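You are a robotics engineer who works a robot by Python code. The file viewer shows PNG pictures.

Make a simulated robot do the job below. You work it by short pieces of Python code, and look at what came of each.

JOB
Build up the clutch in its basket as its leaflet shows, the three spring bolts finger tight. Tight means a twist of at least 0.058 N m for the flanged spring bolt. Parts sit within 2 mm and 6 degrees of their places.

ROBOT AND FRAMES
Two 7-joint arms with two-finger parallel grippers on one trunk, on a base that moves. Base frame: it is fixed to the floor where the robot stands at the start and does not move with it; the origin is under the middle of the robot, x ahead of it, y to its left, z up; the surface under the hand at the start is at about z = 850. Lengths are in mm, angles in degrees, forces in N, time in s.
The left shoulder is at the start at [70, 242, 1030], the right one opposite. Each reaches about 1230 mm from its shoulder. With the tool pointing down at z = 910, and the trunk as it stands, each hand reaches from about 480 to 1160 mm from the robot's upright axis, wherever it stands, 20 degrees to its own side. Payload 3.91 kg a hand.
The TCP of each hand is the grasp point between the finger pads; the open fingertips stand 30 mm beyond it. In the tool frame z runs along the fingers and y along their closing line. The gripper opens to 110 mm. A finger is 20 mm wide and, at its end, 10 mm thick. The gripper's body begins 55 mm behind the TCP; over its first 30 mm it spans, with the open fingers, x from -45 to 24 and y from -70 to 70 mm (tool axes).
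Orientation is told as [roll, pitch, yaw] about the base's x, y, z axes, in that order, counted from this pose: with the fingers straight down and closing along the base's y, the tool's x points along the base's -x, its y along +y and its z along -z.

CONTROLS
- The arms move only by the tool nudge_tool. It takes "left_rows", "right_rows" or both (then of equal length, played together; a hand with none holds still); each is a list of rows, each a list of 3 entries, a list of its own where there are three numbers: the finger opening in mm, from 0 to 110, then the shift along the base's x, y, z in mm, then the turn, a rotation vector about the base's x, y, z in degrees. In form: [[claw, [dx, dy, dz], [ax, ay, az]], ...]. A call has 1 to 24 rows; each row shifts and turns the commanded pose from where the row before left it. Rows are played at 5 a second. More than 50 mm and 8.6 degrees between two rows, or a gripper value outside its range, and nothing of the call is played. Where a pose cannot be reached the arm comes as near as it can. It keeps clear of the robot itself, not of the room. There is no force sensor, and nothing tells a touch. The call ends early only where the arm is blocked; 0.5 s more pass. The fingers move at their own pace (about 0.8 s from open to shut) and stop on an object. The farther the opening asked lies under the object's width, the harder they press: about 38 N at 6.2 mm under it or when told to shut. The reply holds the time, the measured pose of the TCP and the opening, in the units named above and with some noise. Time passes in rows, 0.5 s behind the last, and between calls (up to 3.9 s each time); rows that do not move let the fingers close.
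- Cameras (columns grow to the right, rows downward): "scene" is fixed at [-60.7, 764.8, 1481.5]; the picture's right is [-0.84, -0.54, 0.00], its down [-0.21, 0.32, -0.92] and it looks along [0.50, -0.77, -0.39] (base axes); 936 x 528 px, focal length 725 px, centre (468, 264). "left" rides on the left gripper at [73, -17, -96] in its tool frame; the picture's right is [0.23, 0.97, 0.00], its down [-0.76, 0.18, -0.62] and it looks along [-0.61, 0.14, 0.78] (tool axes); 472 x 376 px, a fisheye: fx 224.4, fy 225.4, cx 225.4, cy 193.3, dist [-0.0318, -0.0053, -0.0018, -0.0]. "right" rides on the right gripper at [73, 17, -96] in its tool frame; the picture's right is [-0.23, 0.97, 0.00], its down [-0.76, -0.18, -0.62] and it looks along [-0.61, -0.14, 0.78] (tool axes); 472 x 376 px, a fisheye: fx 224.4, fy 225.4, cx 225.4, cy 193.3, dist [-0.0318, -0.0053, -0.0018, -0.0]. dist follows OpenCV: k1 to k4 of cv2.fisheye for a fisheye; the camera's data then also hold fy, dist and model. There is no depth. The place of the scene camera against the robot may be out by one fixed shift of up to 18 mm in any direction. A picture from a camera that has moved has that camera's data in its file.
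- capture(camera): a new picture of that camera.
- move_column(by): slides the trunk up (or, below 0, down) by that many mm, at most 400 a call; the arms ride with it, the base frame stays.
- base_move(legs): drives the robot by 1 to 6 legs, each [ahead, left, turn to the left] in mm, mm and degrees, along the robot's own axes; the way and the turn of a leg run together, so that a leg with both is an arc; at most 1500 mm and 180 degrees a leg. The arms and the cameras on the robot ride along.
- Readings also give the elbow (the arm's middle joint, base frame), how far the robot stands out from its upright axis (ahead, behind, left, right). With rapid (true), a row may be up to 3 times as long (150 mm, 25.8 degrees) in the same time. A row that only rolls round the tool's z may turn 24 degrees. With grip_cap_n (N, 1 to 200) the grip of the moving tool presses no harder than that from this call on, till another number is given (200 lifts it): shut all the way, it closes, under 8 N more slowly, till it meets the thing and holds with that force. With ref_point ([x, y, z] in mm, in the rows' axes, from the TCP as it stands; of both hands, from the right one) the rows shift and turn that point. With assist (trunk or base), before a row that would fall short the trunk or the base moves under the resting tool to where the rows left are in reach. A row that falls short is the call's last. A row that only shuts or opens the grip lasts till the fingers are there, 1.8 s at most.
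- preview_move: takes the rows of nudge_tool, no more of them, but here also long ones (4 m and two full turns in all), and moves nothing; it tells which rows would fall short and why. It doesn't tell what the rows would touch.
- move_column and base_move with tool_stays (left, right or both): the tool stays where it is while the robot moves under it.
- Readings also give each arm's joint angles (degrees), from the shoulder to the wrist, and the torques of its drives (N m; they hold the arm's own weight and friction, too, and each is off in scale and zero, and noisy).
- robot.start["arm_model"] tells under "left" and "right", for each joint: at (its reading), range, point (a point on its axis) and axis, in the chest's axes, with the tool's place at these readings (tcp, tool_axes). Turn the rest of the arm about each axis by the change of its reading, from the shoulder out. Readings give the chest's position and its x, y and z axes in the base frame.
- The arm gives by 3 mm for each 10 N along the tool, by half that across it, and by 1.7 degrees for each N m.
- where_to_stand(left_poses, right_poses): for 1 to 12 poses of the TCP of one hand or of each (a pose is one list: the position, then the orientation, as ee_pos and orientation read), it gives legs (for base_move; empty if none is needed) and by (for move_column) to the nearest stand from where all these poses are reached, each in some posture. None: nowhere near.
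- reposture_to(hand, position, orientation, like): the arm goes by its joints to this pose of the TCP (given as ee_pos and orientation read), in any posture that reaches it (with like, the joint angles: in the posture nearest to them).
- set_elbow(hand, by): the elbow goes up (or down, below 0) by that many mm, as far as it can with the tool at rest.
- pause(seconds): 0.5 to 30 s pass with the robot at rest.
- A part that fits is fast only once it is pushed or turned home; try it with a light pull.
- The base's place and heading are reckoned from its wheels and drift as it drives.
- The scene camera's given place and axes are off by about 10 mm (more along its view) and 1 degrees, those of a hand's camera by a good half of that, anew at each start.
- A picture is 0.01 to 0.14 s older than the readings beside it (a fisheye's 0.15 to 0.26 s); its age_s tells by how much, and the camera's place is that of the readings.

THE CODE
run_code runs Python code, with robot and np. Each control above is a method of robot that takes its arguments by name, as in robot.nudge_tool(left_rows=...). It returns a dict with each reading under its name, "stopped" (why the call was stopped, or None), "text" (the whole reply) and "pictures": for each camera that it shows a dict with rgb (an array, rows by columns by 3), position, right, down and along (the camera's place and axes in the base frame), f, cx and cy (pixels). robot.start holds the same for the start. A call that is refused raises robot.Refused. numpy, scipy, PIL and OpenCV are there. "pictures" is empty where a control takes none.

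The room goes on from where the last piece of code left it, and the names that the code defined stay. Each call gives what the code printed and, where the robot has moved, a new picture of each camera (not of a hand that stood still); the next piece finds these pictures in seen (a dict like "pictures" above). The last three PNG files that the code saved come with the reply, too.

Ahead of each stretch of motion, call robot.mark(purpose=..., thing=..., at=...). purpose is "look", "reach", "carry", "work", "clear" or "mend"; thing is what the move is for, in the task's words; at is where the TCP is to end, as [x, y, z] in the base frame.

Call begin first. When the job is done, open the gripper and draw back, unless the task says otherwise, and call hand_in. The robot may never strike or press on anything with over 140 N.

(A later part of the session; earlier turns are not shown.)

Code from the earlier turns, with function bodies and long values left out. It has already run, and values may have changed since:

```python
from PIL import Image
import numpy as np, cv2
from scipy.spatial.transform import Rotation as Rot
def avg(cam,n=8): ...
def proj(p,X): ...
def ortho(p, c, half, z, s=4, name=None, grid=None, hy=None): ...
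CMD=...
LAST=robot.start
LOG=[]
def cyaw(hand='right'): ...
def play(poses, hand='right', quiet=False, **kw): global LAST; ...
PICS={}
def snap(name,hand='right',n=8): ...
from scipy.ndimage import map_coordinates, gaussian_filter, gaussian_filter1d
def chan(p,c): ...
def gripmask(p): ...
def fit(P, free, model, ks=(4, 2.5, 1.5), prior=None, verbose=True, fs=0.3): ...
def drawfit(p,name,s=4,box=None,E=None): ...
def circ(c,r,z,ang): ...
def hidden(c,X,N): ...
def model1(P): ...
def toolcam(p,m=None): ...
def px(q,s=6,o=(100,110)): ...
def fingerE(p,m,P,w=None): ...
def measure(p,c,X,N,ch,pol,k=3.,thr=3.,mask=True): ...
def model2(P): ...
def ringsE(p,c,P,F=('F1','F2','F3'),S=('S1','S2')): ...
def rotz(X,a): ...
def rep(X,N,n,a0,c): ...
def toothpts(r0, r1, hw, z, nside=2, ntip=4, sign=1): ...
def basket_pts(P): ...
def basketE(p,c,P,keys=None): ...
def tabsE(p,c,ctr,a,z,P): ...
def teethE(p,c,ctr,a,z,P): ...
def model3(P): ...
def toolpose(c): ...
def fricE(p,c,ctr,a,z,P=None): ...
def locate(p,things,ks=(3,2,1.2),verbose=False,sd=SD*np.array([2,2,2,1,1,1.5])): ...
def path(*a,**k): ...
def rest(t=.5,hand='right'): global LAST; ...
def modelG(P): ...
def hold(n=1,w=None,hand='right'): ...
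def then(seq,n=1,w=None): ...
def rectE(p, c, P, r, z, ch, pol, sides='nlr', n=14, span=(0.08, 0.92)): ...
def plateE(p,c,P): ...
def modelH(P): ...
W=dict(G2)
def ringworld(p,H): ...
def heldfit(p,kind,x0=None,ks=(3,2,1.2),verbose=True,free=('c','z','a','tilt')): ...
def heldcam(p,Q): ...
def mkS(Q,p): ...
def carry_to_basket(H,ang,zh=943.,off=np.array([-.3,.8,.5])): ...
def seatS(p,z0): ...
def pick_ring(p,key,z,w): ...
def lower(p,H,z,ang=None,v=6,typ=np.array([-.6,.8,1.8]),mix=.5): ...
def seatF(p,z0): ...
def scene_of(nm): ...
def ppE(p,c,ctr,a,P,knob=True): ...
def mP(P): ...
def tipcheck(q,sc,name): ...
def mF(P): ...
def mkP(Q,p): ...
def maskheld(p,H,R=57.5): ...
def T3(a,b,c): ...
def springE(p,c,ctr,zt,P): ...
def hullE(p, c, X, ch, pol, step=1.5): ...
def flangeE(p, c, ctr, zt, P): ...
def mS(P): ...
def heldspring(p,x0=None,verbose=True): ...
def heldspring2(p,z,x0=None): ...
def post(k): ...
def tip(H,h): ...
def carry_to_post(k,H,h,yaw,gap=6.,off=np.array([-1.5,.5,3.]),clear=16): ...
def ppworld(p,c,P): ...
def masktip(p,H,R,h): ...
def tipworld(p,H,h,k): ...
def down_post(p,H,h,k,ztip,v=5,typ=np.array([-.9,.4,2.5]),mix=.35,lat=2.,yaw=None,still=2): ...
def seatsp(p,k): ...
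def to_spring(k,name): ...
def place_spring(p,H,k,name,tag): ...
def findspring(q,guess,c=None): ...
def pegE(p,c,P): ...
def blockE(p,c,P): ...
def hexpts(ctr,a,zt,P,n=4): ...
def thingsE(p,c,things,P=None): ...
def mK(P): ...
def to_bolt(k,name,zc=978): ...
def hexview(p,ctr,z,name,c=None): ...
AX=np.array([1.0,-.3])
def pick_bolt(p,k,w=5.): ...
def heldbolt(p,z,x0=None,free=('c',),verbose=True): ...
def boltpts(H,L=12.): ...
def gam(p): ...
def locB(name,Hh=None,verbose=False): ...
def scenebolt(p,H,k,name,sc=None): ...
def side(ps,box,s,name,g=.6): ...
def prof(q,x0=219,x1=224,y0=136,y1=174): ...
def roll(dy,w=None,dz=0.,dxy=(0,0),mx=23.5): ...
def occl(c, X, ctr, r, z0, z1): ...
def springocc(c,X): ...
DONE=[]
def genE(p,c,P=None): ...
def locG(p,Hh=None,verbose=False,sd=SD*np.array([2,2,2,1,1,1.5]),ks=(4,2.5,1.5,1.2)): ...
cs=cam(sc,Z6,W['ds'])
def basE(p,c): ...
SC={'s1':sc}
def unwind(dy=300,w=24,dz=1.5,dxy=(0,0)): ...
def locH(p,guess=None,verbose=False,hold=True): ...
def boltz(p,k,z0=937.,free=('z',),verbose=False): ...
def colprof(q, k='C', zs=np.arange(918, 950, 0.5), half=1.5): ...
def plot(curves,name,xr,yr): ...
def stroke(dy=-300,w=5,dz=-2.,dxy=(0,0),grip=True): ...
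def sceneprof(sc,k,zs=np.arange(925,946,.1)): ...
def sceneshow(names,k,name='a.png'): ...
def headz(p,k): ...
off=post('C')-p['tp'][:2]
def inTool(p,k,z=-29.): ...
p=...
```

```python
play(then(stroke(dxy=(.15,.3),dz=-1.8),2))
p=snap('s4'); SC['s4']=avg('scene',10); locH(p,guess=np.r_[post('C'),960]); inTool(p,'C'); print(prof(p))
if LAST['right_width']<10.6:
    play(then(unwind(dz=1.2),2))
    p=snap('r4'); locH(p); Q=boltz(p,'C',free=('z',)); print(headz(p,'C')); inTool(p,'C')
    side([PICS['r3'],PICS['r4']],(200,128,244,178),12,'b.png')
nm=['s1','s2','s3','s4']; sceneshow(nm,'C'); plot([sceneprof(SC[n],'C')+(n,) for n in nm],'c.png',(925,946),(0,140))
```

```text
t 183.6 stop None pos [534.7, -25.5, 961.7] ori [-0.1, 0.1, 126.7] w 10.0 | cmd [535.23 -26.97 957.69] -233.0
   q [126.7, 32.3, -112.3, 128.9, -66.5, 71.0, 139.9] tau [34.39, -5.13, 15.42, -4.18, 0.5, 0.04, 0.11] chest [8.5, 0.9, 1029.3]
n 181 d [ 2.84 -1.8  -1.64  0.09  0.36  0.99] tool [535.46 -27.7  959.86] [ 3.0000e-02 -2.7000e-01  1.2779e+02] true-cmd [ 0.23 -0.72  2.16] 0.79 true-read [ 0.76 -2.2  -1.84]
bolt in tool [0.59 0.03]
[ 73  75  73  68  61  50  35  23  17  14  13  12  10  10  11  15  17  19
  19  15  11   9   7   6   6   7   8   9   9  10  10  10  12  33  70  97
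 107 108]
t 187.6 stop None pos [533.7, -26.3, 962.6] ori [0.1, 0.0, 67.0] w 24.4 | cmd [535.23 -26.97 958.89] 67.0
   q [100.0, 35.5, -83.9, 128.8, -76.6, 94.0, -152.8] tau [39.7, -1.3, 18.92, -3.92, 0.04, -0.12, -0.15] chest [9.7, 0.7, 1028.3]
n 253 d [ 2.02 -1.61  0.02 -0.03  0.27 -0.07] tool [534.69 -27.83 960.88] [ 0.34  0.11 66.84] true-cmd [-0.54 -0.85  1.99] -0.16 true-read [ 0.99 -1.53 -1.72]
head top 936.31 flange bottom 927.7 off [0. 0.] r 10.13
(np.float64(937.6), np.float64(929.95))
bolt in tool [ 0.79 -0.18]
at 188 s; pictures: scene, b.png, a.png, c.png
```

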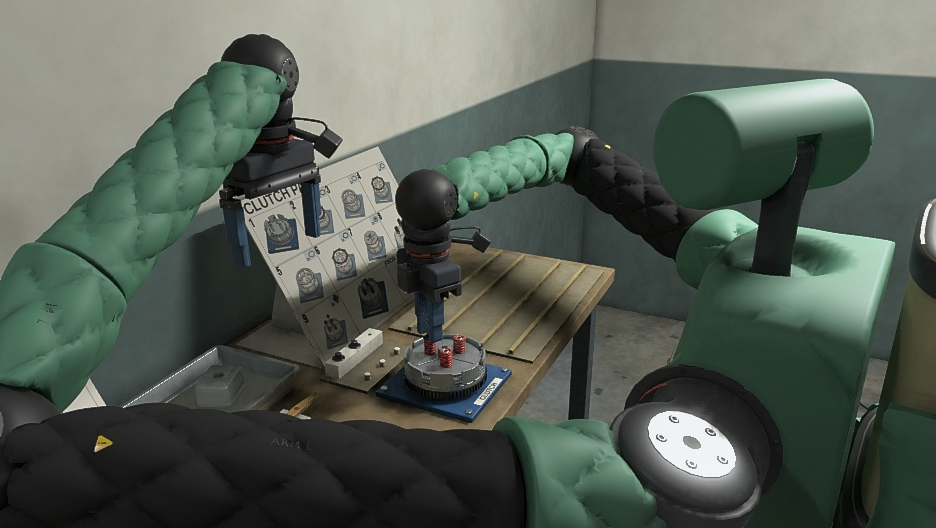

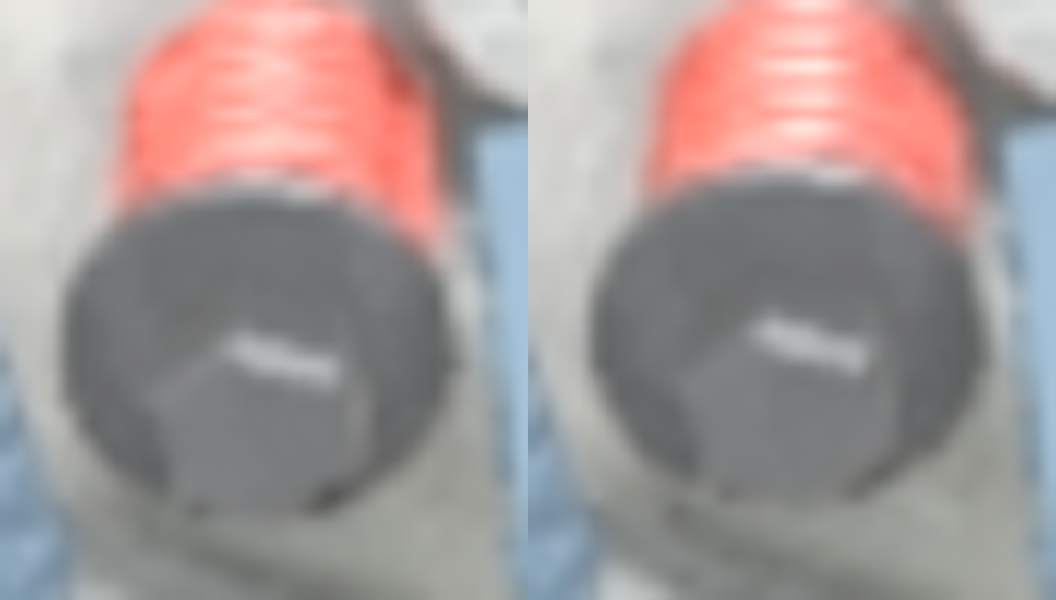

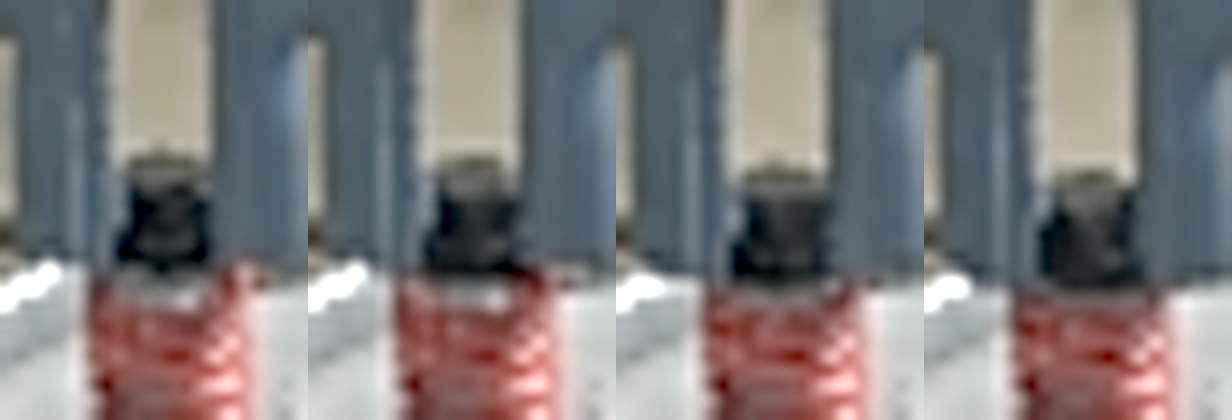

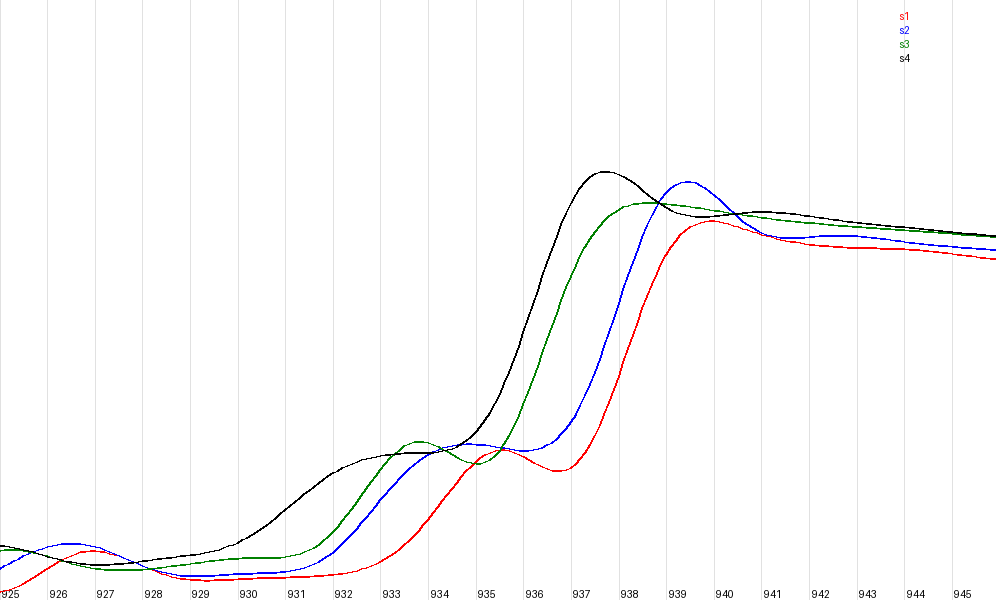

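```python
play(then(stroke(dxy=(0,0),dz=-1.8),2))
p=snap('s5'); SC['s5']=avg('scene',10); locH(p,guess=np.r_[post('C'),959]); inTool(p,'C'); print(prof(p))
side([PICS['s4'],PICS['s5']],(200,128,244,178),12,'b.png')
nm=['s1','s2','s3','s4','s5']; sceneshow(nm,'C'); plot([sceneprof(SC[n],'C')+(n,) for n in nm],'c.png',(925,946),(0,140))
```

```text
t 191.6 stop None pos [534.5, -27.3, 959.3] ori [0.0, 0.0, 126.9] w 9.0 | cmd [535.23 -26.97 957.09] -233.0
   q [126.2, 32.4, -111.8, 128.7, -66.4, 71.5, 139.7] tau [36.35, -5.7, 17.44, -7.31, -0.26, -0.3, 0.1] chest [9.3, 0.7, 1028.8]
n 180 d [ 1.3  -1.01 -1.71  0.19  0.27  0.09] tool [535.61 -27.7  958.89] [  0.17  -0.38 127.05] true-cmd [ 0.37 -0.72  1.8 ] 0.05 true-read [ 1.11 -0.4  -0.41]
bolt in tool [0.61 0.09]
[ 75  62  66  63  60  57  47  26  12  11  11  10  10   9   9  11  15  18
  20  20  17  12   6   5   5   6   6   7   7   8   8   8   6  12  42  87
 106 106]
at 192 s; pictures: scene, right, b.png, a.png, c.png
```

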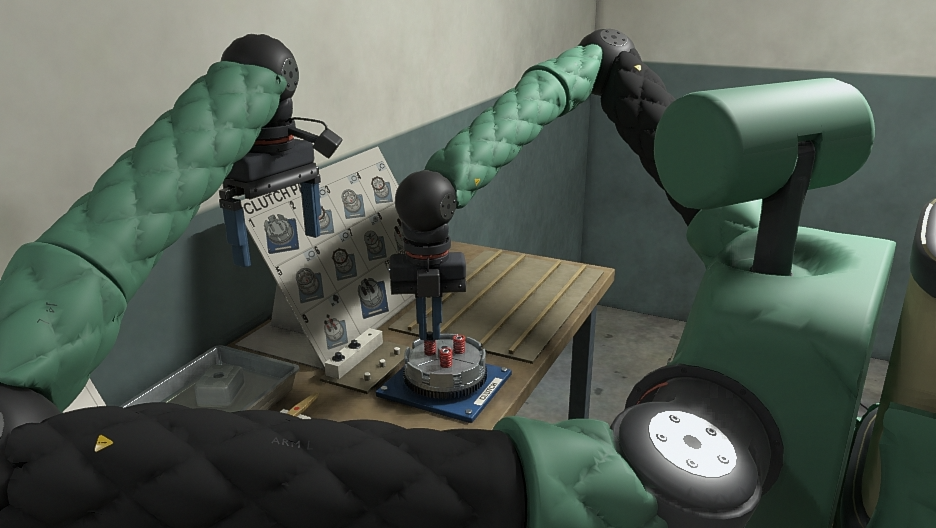

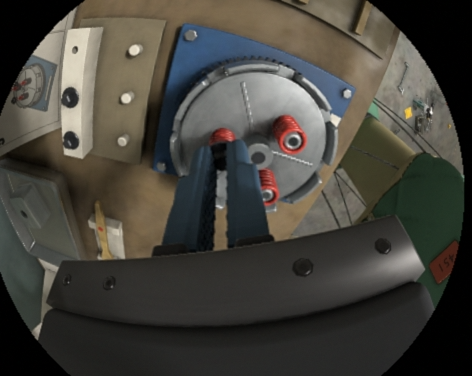

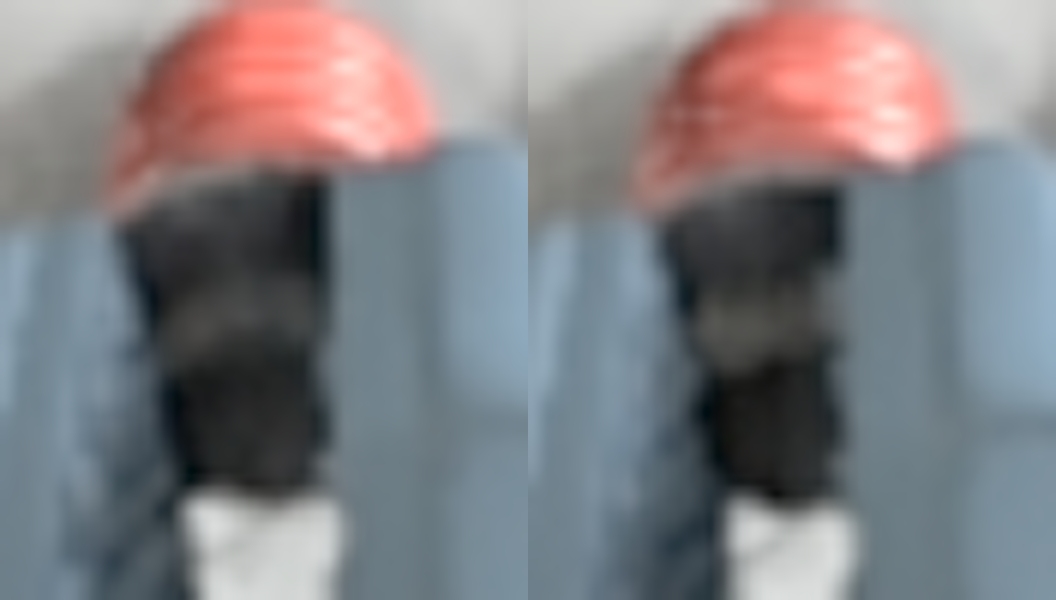

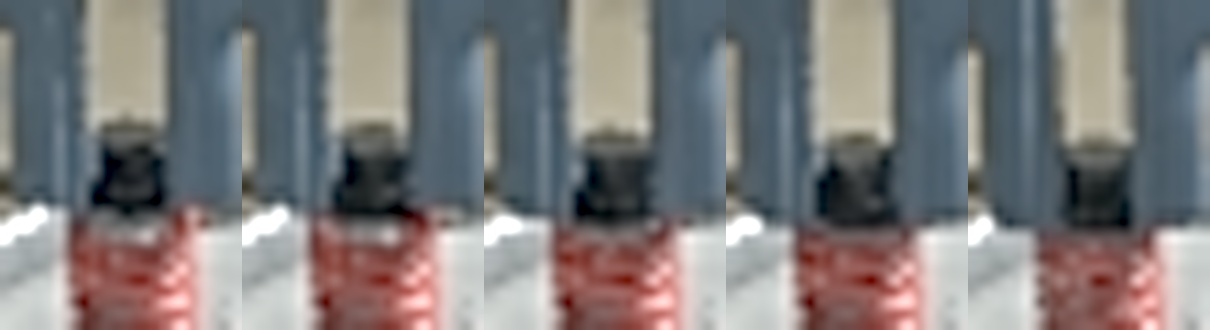

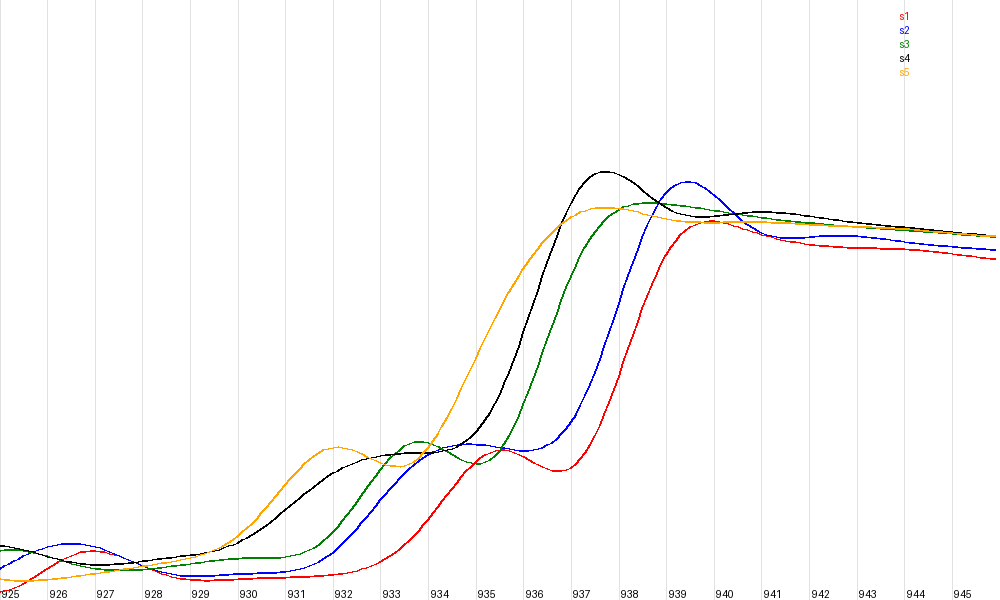

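```python
play(then(unwind(dz=1.2),2))
p=snap('r5'); locH(p); Q=boltz(p,'C',free=('z',)); print(headz(p,'C')); inTool(p,'C')
side([PICS['r4'],PICS['r5']],(200,128,244,178),12,'b.png')
def hexim(p,k,z,half=8,s=30):
    c=dict(p['c']); c['rgb']=p['rgbf'].astype(np.float32); im=ortho(c,post(k),half,z,s=s).mean(-1); return np.clip((im-30)*6,0,255).astype(np.uint8)
Image.fromarray(np.concatenate([hexim(PICS[n],'C',z) for n,z in (('r2',938.3),('r4',936.7),('r5',935.9))],1)).save('a.png')
```

```text
t 195.4 stop None pos [534.6, -27.2, 961.0] ori [0.0, 0.1, 67.2] w 24.1 | cmd [535.23 -26.97 958.29] 67.0
   q [99.5, 35.5, -83.8, 128.9, -77.1, 94.2, -152.9] tau [40.01, -0.99, 19.3, -3.95, 0.08, -0.24, 0.12] chest [9.8, 1.5, 1031.0]
n 250 d [ 1.03 -2.   -0.57 -0.01  0.32 -0.13] tool [534.78 -28.4  960.21] [ 0.31  0.11 67.01] true-cmd [-0.46 -1.43  1.92] 0.01 true-read [ 0.18 -1.2  -0.79]
head top 935.76 flange bottom 927.14 off [0. 0.] r 10.13
(np.float64(936.95), np.float64(928.85))
bolt in tool [1.28 0.14]
at 195 s; pictures: scene, right, b.png, a.png
```

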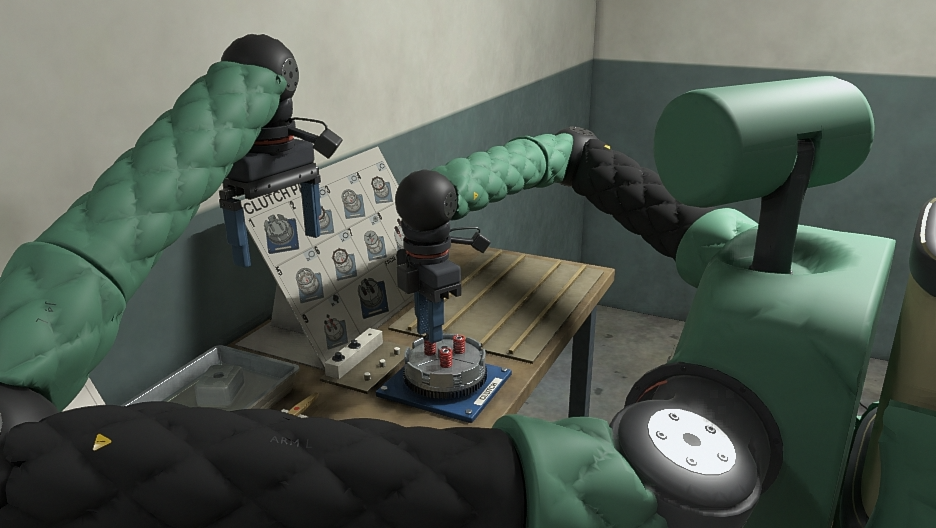

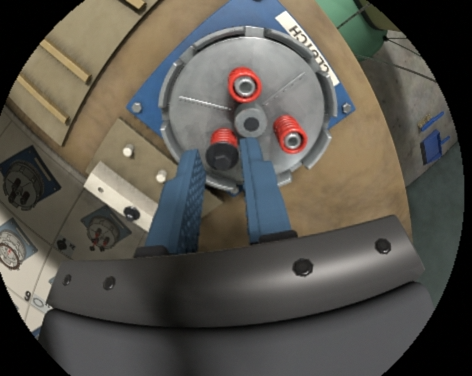

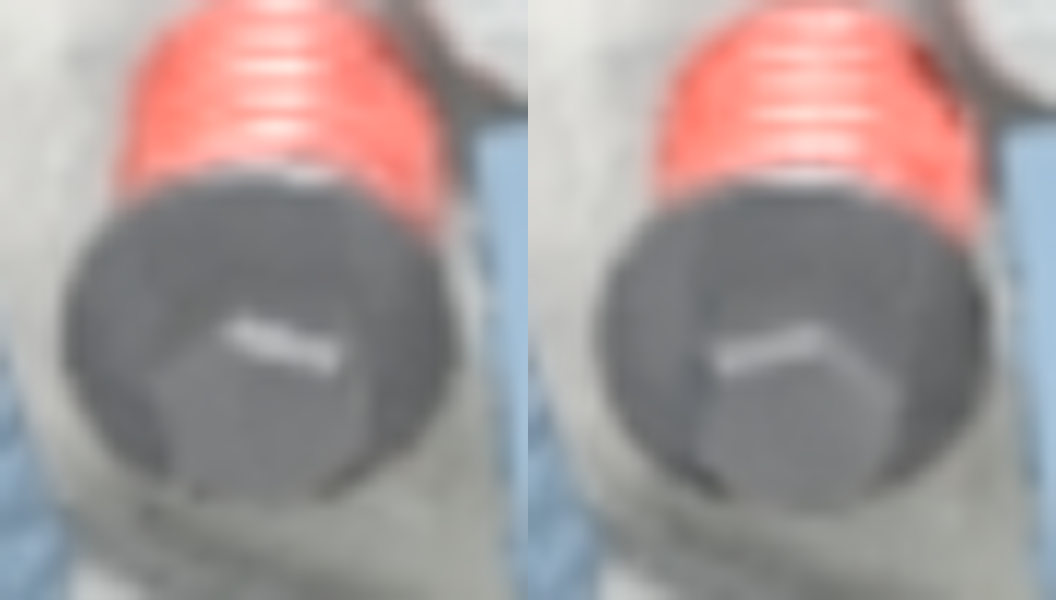

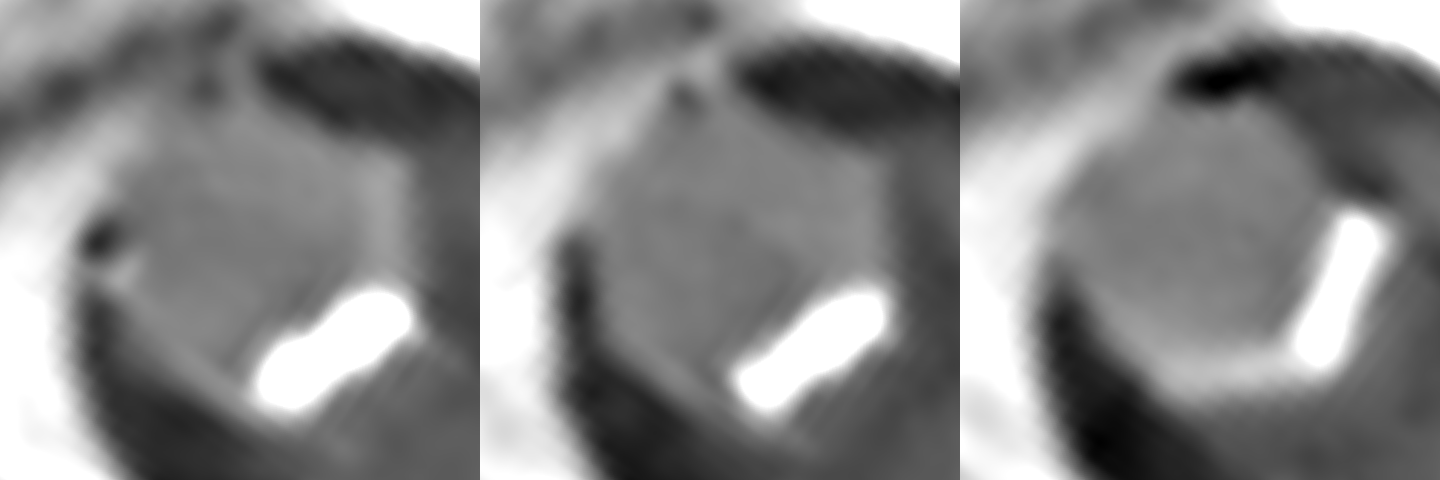

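```python
r=robot.capture(camera='right'); print(r.keys()); print(r['text'][:1500])
```

```text
dict_keys(['stopped', 'text', 'taken', 'pictures'])
taken
at 195 s; pictures: none, as the robot has not moved
```

```python
c0=CMD['right']['p'].copy(); c1=c0+[0,.6,0]
play([(c1,59,24),(c1,39,24),(c1,39,0),(c1,39,0)])
p=snap('t0'); locH(p); inTool(p,'C')
play([(c1+[0,0,-.5],32,0),(c1+[0,0,-.5],24,0),(c1+[0,0,-.5],19,0),(c1+[0,0,-.5],19,0)])
p=snap('t1'); locH(p); inTool(p,'C')
side([PICS['t0'],PICS['t1']],(200,128,244,178),12,'b.png')
Image.fromarray(np.concatenate([hexim(PICS[n],'C',z) for n,z in (('r5',935.9),('t0',935.9),('t1',935.9))],1)).save('a.png')
```

```text
t 196.9 stop None pos [533.7, -26.7, 960.8] ori [-0.1, 0.1, 39.0] w 10.0 | cmd [535.23 -26.37 958.29] 39.0
   q [101.4, 35.5, -85.7, 128.9, -76.4, 92.8, -125.0] tau [39.51, -3.36, 20.4, -2.68, 0.46, -0.94, 0.09] chest [8.5, -0.1, 1029.2]
n 261 d [ 0.26 -1.   -0.27 -0.12  0.21 -0.11] tool [534.19 -27.83 960.14] [-1.000e-02  2.500e-01  3.882e+01] true-cmd [-1.05 -1.45  1.85] -0.18 true-read [ 0.49 -1.13 -0.66]
bolt in tool [1.17 0.03]
t 197.9 stop None pos [534.6, -26.4, 962.2] ori [-0.3, 0.0, 19.0] w 9.4 | cmd [535.23 -26.37 957.79] 19.0
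   q [102.9, 35.5, -87.2, 128.8, -75.9, 91.7, -105.3] tau [39.22, -3.07, 20.51, -2.98, 0.82, -0.98, -0.17] chest [10.5, 0.5, 1029.1]
n 253 d [ 2.45 -4.   -0.09  0.1   0.59  2.42] tool [535.32 -26.87 960.05] [-0.07  0.5  21.33] true-cmd [ 0.09 -0.5   2.26] 2.33 true-read [ 0.72 -0.47 -2.15]
bolt in tool [-0.17 -0.11]
at 198 s; pictures: scene, right, b.png, a.png
```

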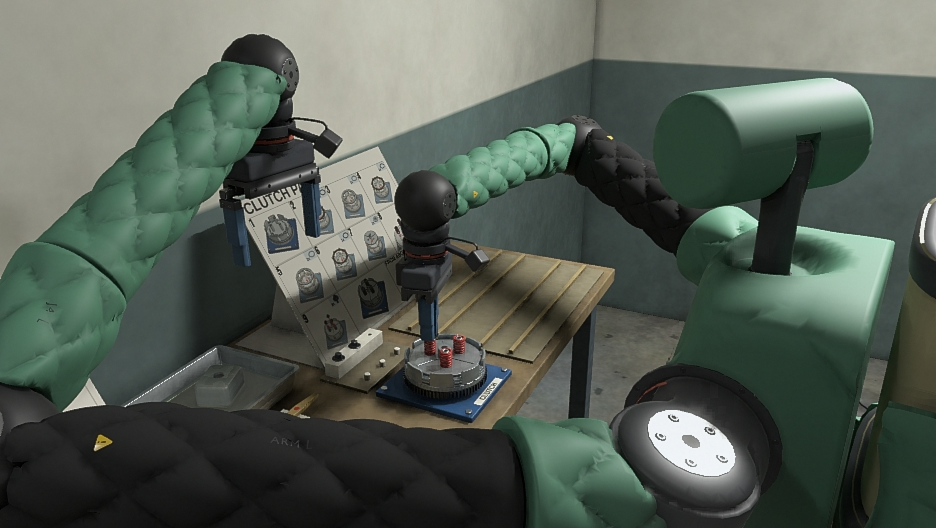

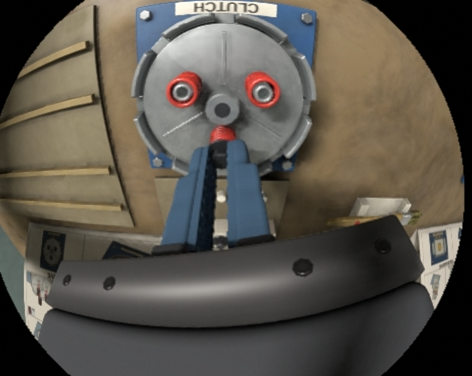

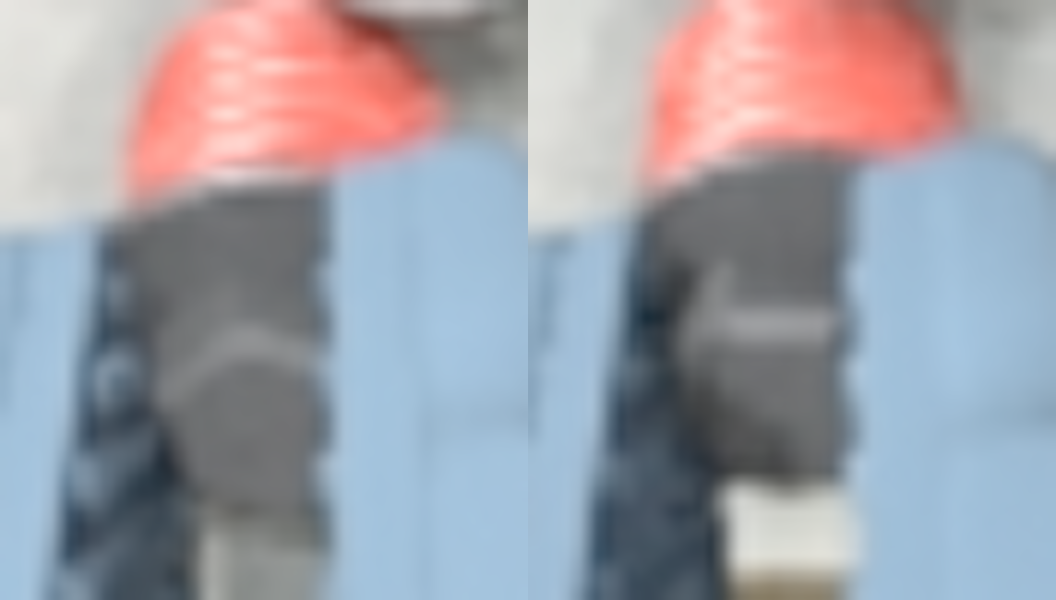

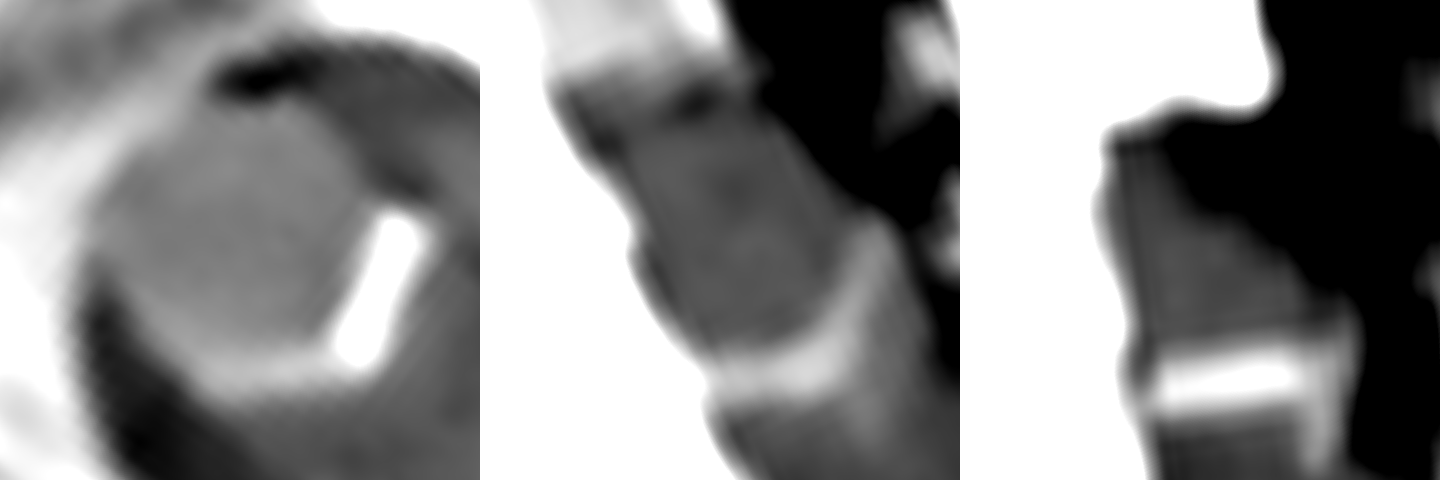

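```python
p=snap('t1b'); locH(p); inTool(p,'C'); print(p['sd'])
r=robot.capture(camera='right')['pictures']['right']; print({k:v for k,v in r.items() if k!='rgb'})
sc=avg('scene',10); SC['t1']=sc; u=proj(cs,np.r_[post('C'),925]).astype(int); side([sc],(u[0]-22,u[1]-22,u[0]+22,u[1]+22),20,'a.png',g=.7)
side([PICS['t1'],PICS['t1b']],(200,128,244,178),12,'b.png')
for r in LOG[-16:]: print(r['clock'],r['right_orientation'][2],r['right_width'],r['right_joint angles'][6],r['right_joint torques'][4:])
```

```text
n 255 d [ 2.48 -4.03 -0.07  0.11  0.61  2.44] tool [535.33 -26.87 960.06] [-0.05  0.51 21.35] true-cmd [ 0.1  -0.5   2.27] 2.35 true-read [ 0.73 -0.47 -2.14]
bolt in tool [-0.17 -0.11]
[5.68434189e-14 0.00000000e+00 0.00000000e+00]
{'position': array([ 459.2,  -32.9, 1056.7]), 'right': array([-0.1006,  0.9949, -0.0062]), 'down': array([0.7773, 0.0825, 0.6237]), 'along': array([ 0.621 ,  0.0579, -0.7817]), 'f': 224.4, 'cx': 225.4, 'cy': 193.3, 'fy': 225.4, 'dist': array([-0.0318, -0.0053, -0.0018, -0.    ]), 'model': 'fisheye', 'age_s': 0.209}
153.2 66.9 10.2 -153.1 [0.28, -0.17, 0.05]
154.5 66.9 10.2 -153.3 [0.46, -0.3, 0.05]
155.6 66.9 10.2 -153.1 [0.56, 0.13, -0.06]
156.9 66.9 10.2 -153.2 [0.56, 0.72, 0.13]
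160.3 126.7 10.2 138.5 [-0.54, 0.35, 0.01]
164.1 67.1 24.1 -153.2 [0.21, -0.2, 0.02]
168.1 126.7 10.3 139.3 [0.53, -0.08, 0.23]
172.0 67.1 24.4 -153.0 [0.12, -0.11, -0.09]
175.9 126.9 10.2 139.1 [0.28, -0.09, 0.11]
179.9 66.9 24.2 -152.9 [-0.04, -0.06, -0.13]
183.6 126.7 10.0 139.9 [0.5, 0.04, 0.11]
187.6 67.0 24.4 -152.8 [0.04, -0.12, -0.15]
191.6 126.9 9.0 139.7 [-0.26, -0.3, 0.1]
195.4 67.2 24.1 -152.9 [0.08, -0.24, 0.12]
196.9 39.0 10.0 -125.0 [0.46, -0.94, 0.09]
197.9 19.0 9.4 -105.3 [0.82, -0.98, -0.17]
at 198 s; pictures: a.png, b.png
```

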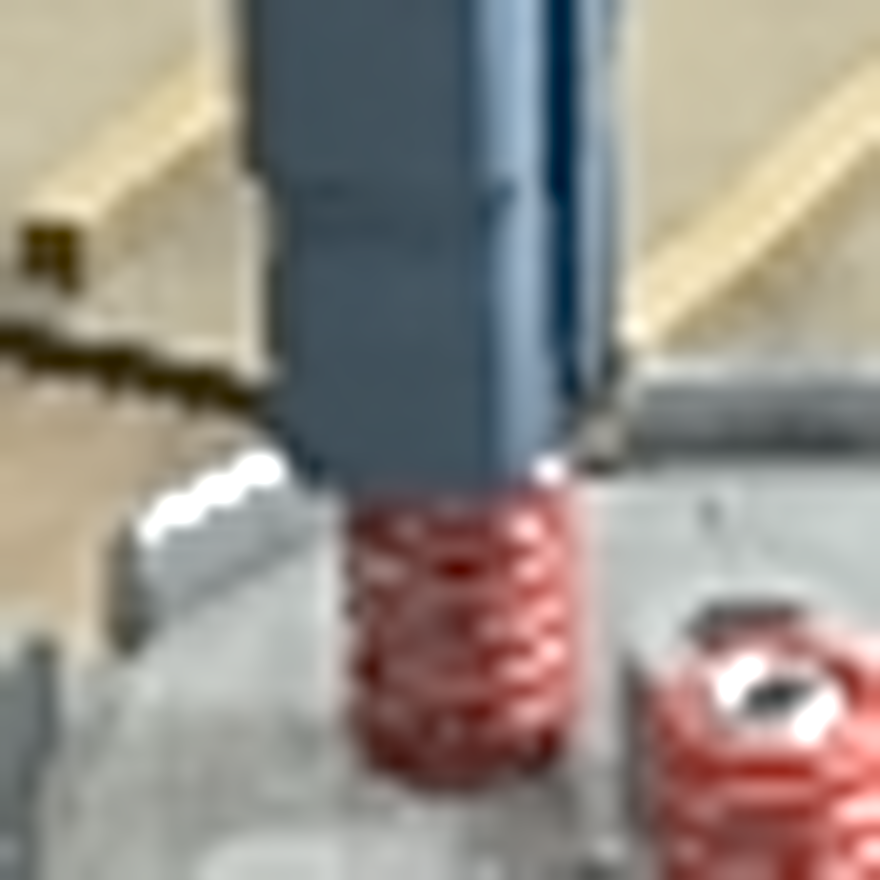

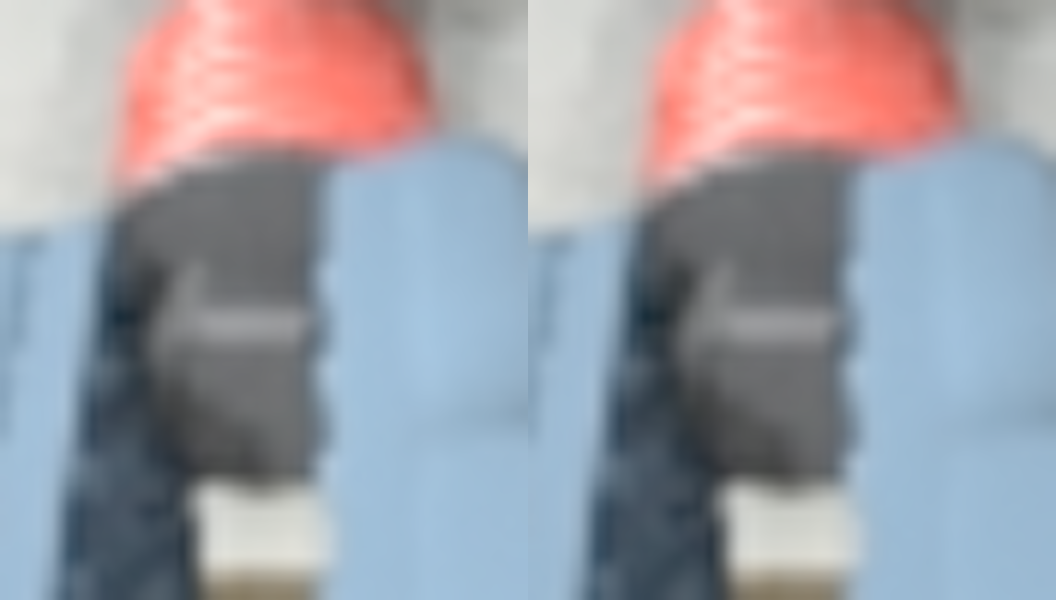

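```python
c0=CMD['right']['p'].copy(); y=cyaw()
play(then([(c0+[0,0,1.8],y,0),(c0+[0,0,3.5],y,0)],3))
p=snap('t2'); locH(p); inTool(p,'C'); print(headz(PICS['t1'],'C'),headz(p,'C'))
side([PICS['t1'],PICS['t2']],(200,128,244,178),12,'b.png')
Image.fromarray(np.concatenate([hexim(PICS[n],'C',z) for n,z in (('r5',935.9),('t1',935.9),('t2',935.9))],1)).save('a.png')
```

```text
t 198.9 stop None pos [534.6, -26.4, 962.2] ori [-0.3, 0.0, 19.0] w 9.4 | cmd [535.23 -26.37 961.29] 19.0
   q [103.0, 35.5, -87.2, 128.8, -75.9, 91.8, -105.1] tau [43.09, -3.1, 25.28, -2.32, 0.83, -0.53, 0.04] chest [10.0, 1.5, 1029.1]
n 258 d [ 1.73 -0.66 -0.23 -0.08  0.44 -0.13] tool [535.07 -26.85 960.07] [-0.33  0.44 18.73] true-cmd [-0.16 -0.48 -1.22] -0.27 true-read [ 0.47 -0.45 -2.13]
bolt in tool [ 0.04 -0.09]
(np.float64(937.1), np.float64(926.05)) (np.float64(937.15), np.float64(926.05))
at 199 s; pictures: scene, b.png, a.png
```

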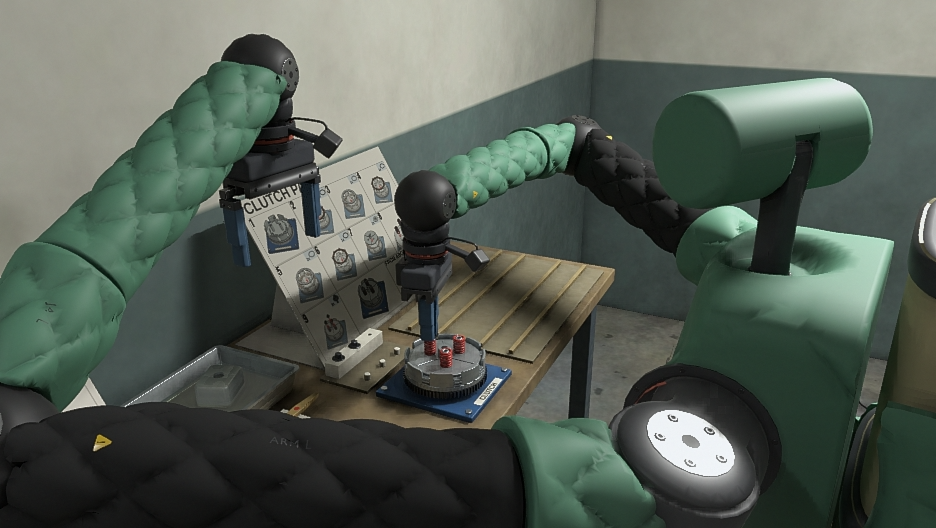

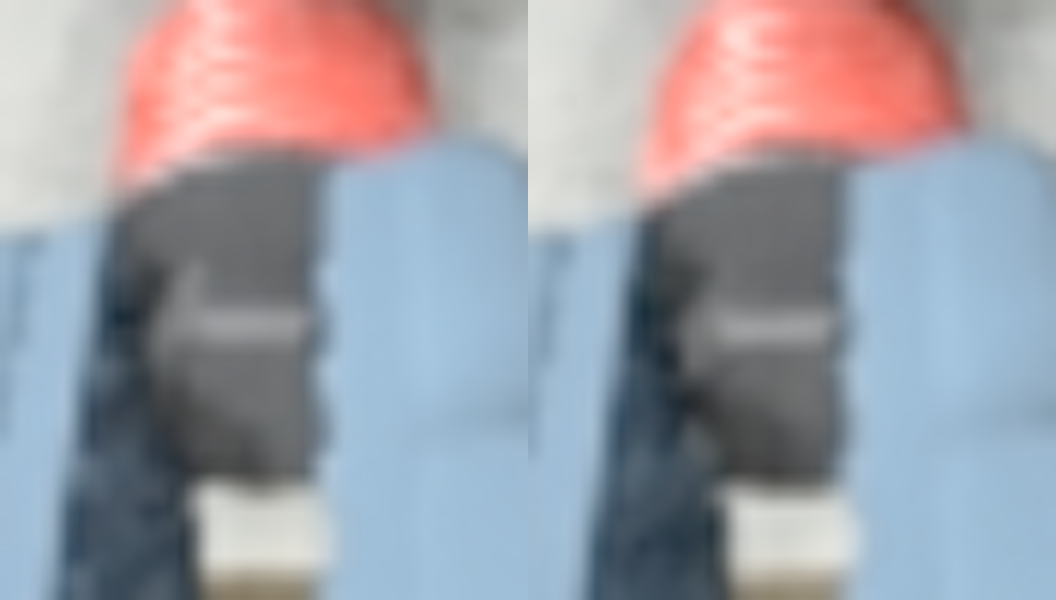

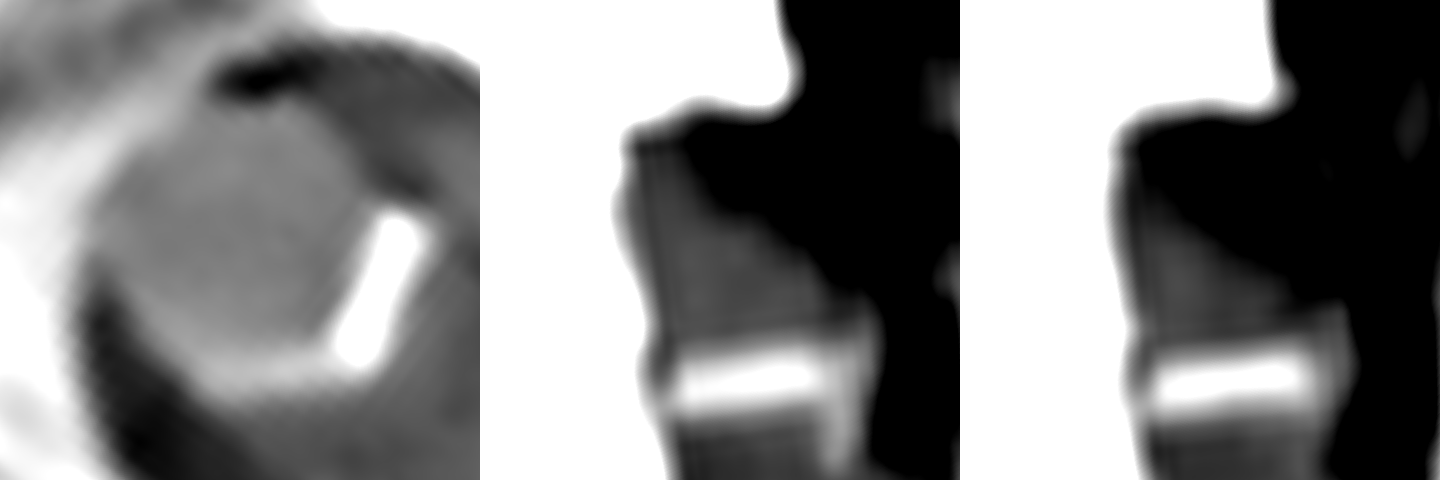

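```python
DONE.append('C')
c0=CMD['right']['p'].copy()
robot.mark(purpose='clear',thing='first spring bolt',at=[float(c0[0]),float(c0[1]),976])
play(hold(1,w=20),quiet=True)
to_bolt('b2','second spring bolt')
p=snap('m2'); locate(p,['pegs','K','b2','b3']); 
Qb=fit(dict(c=W['b2']),['c'],lambda Q:flangeE(p,p['c'],Q['c'],W['zhd'],W),ks=(3,2,1.2)); print(Qb['c']-W['b2'])
hexview(p,W['b2'],float(W['zhd']),'a.png')
sc=avg('scene',10); SC['doneC']=sc; u=proj(cs,np.r_[post('C'),925]).astype(int); side([sc],(u[0]-22,u[1]-22,u[0]+40,u[1]+30),16,'b.png',g=.7)
```

```text
t 202.1 stop None pos [677.6, -7.9, 924.2] ori [0.0, 0.3, 7.3] w 20.5 | cmd [679.25  -9.61 922.  ] 7.0
   q [99.2, 31.6, -90.9, 111.6, -81.7, 90.6, -107.3] tau [44.61, -1.57, 23.4, -2.74, -0.04, -0.21, 0.12] chest [9.8, 1.8, 1031.6]
d [-0.21  0.1   1.38 -0.02 -0.    0.08] tool [677.49  -7.67 925.08] [-0.03  0.17  7.31] true-cmd [-1.76  1.94  3.08] 0.31 true-read [-0.11  0.23  0.88]
n 18 mad px 0.277
   c [677.3   -9.17] +- [0.07 0.09]
[ 0.05147198 -0.05737655]
at 202 s; pictures: scene, right, a.png, b.png
```

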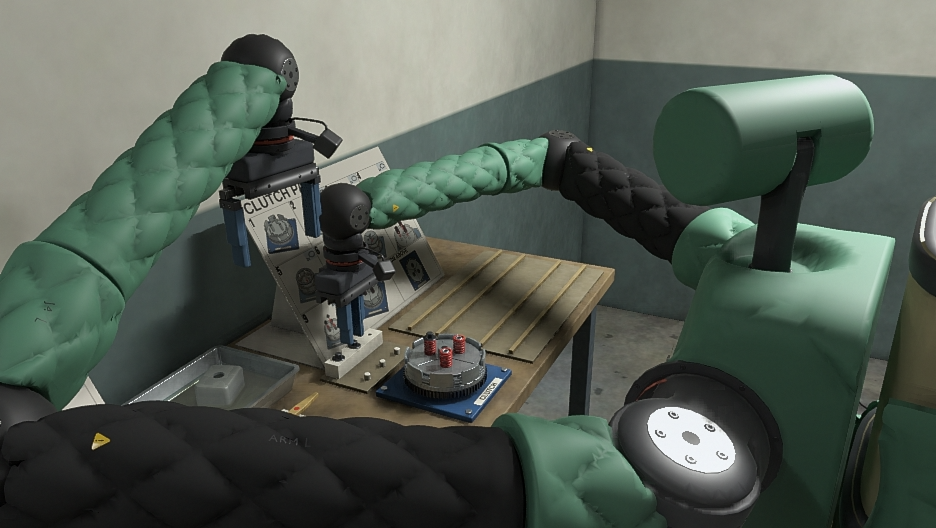

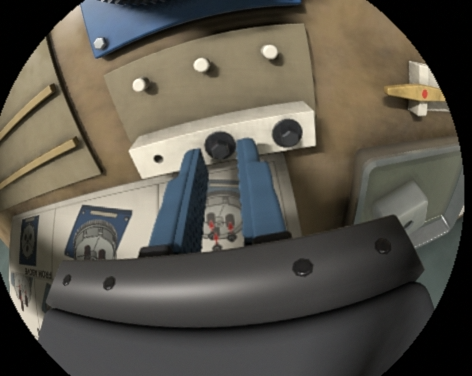

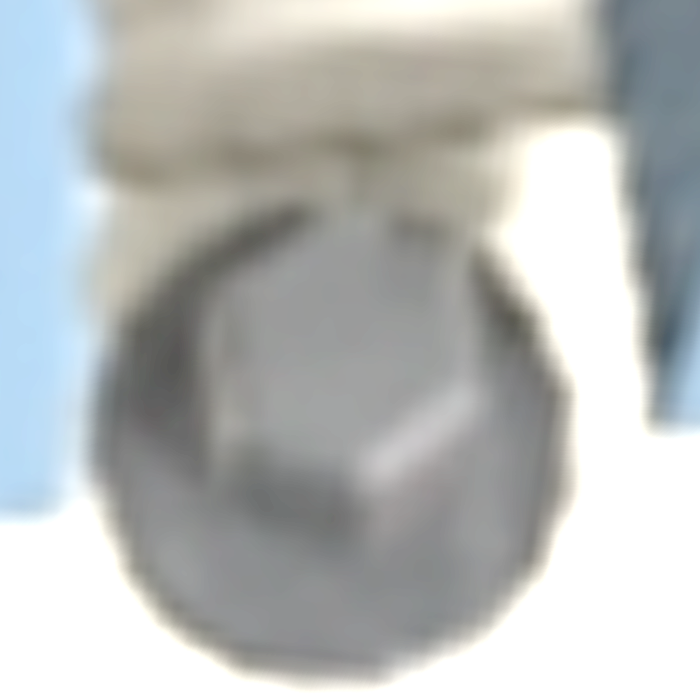

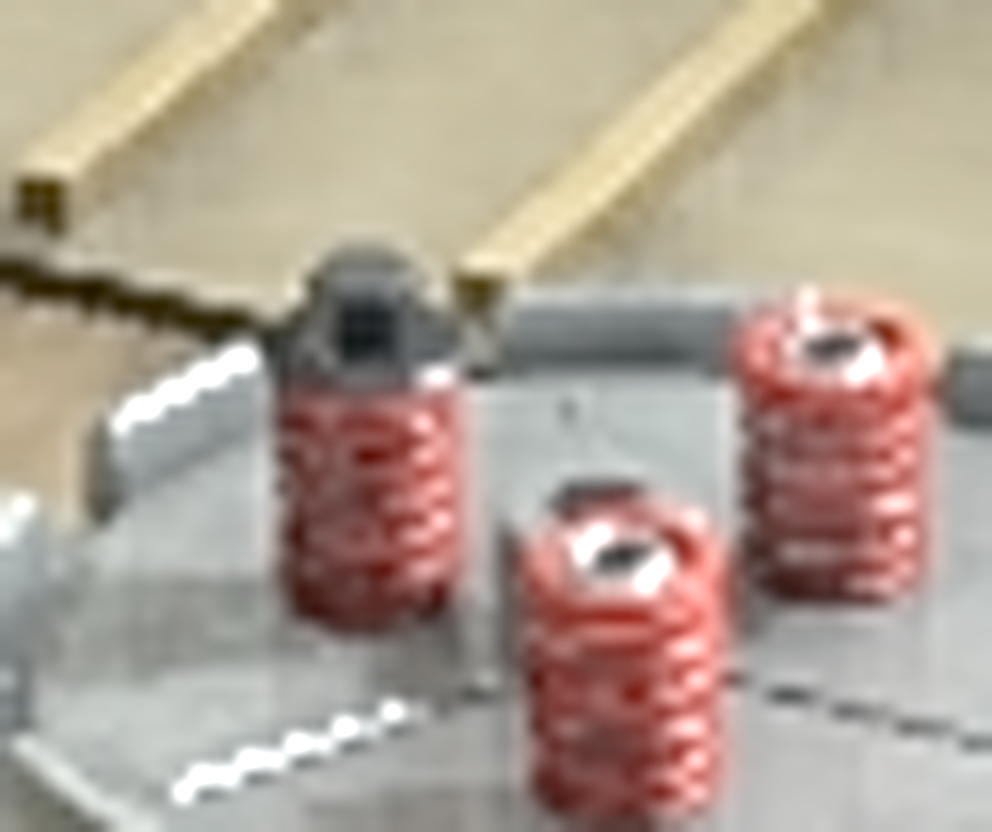

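```python
pick_bolt(p,'b2')
p=snap('n2'); 
masktip(p,dict(c=AX,z=-33.,tilt=[0,0]),10.5,3); locate(p,['pegs','K','b3'])
R=Rot.from_euler('xyz',p['te'],degrees=True); v=R.inv().apply(np.r_[W['b2'],W['zhd']]-p['tp']); print('bolt in tool',v)
q=PICS['n1']; R1=Rot.from_euler('xyz',q['te'],degrees=True); print('b1 was',R1.inv().apply(np.r_[W['b1'],W['zhd']]-q['tp']))
side([PICS['n1'],PICS['n2']],(200,128,244,178),12,'b.png')
```

```text
t 204.1 stop None pos [675.7, -10.3, 913.0] ori [-0.1, 0.4, 7.3] w 10.1 | cmd [677.98 -10.88 910.12] 7.0
   q [99.5, 31.8, -92.2, 111.9, -81.7, 89.6, -107.4] tau [44.58, -0.18, 22.3, -2.96, 0.13, -0.14, -0.01] chest [10.3, 0.9, 1027.8]
d [ 0.71  0.08  0.71  0.   -0.01  0.05] tool [676.86  -9.4  913.97] [-0.09  0.2   7.3 ] true-cmd [-1.11  1.47  3.85] 0.3 true-read [1.16 0.9  0.97]
bolt in tool [  0.51558349   0.2821778  -26.51998392]
b1 was [  0.81673129   0.310722   -26.03773155]
at 204 s; pictures: scene, right, b.png
```

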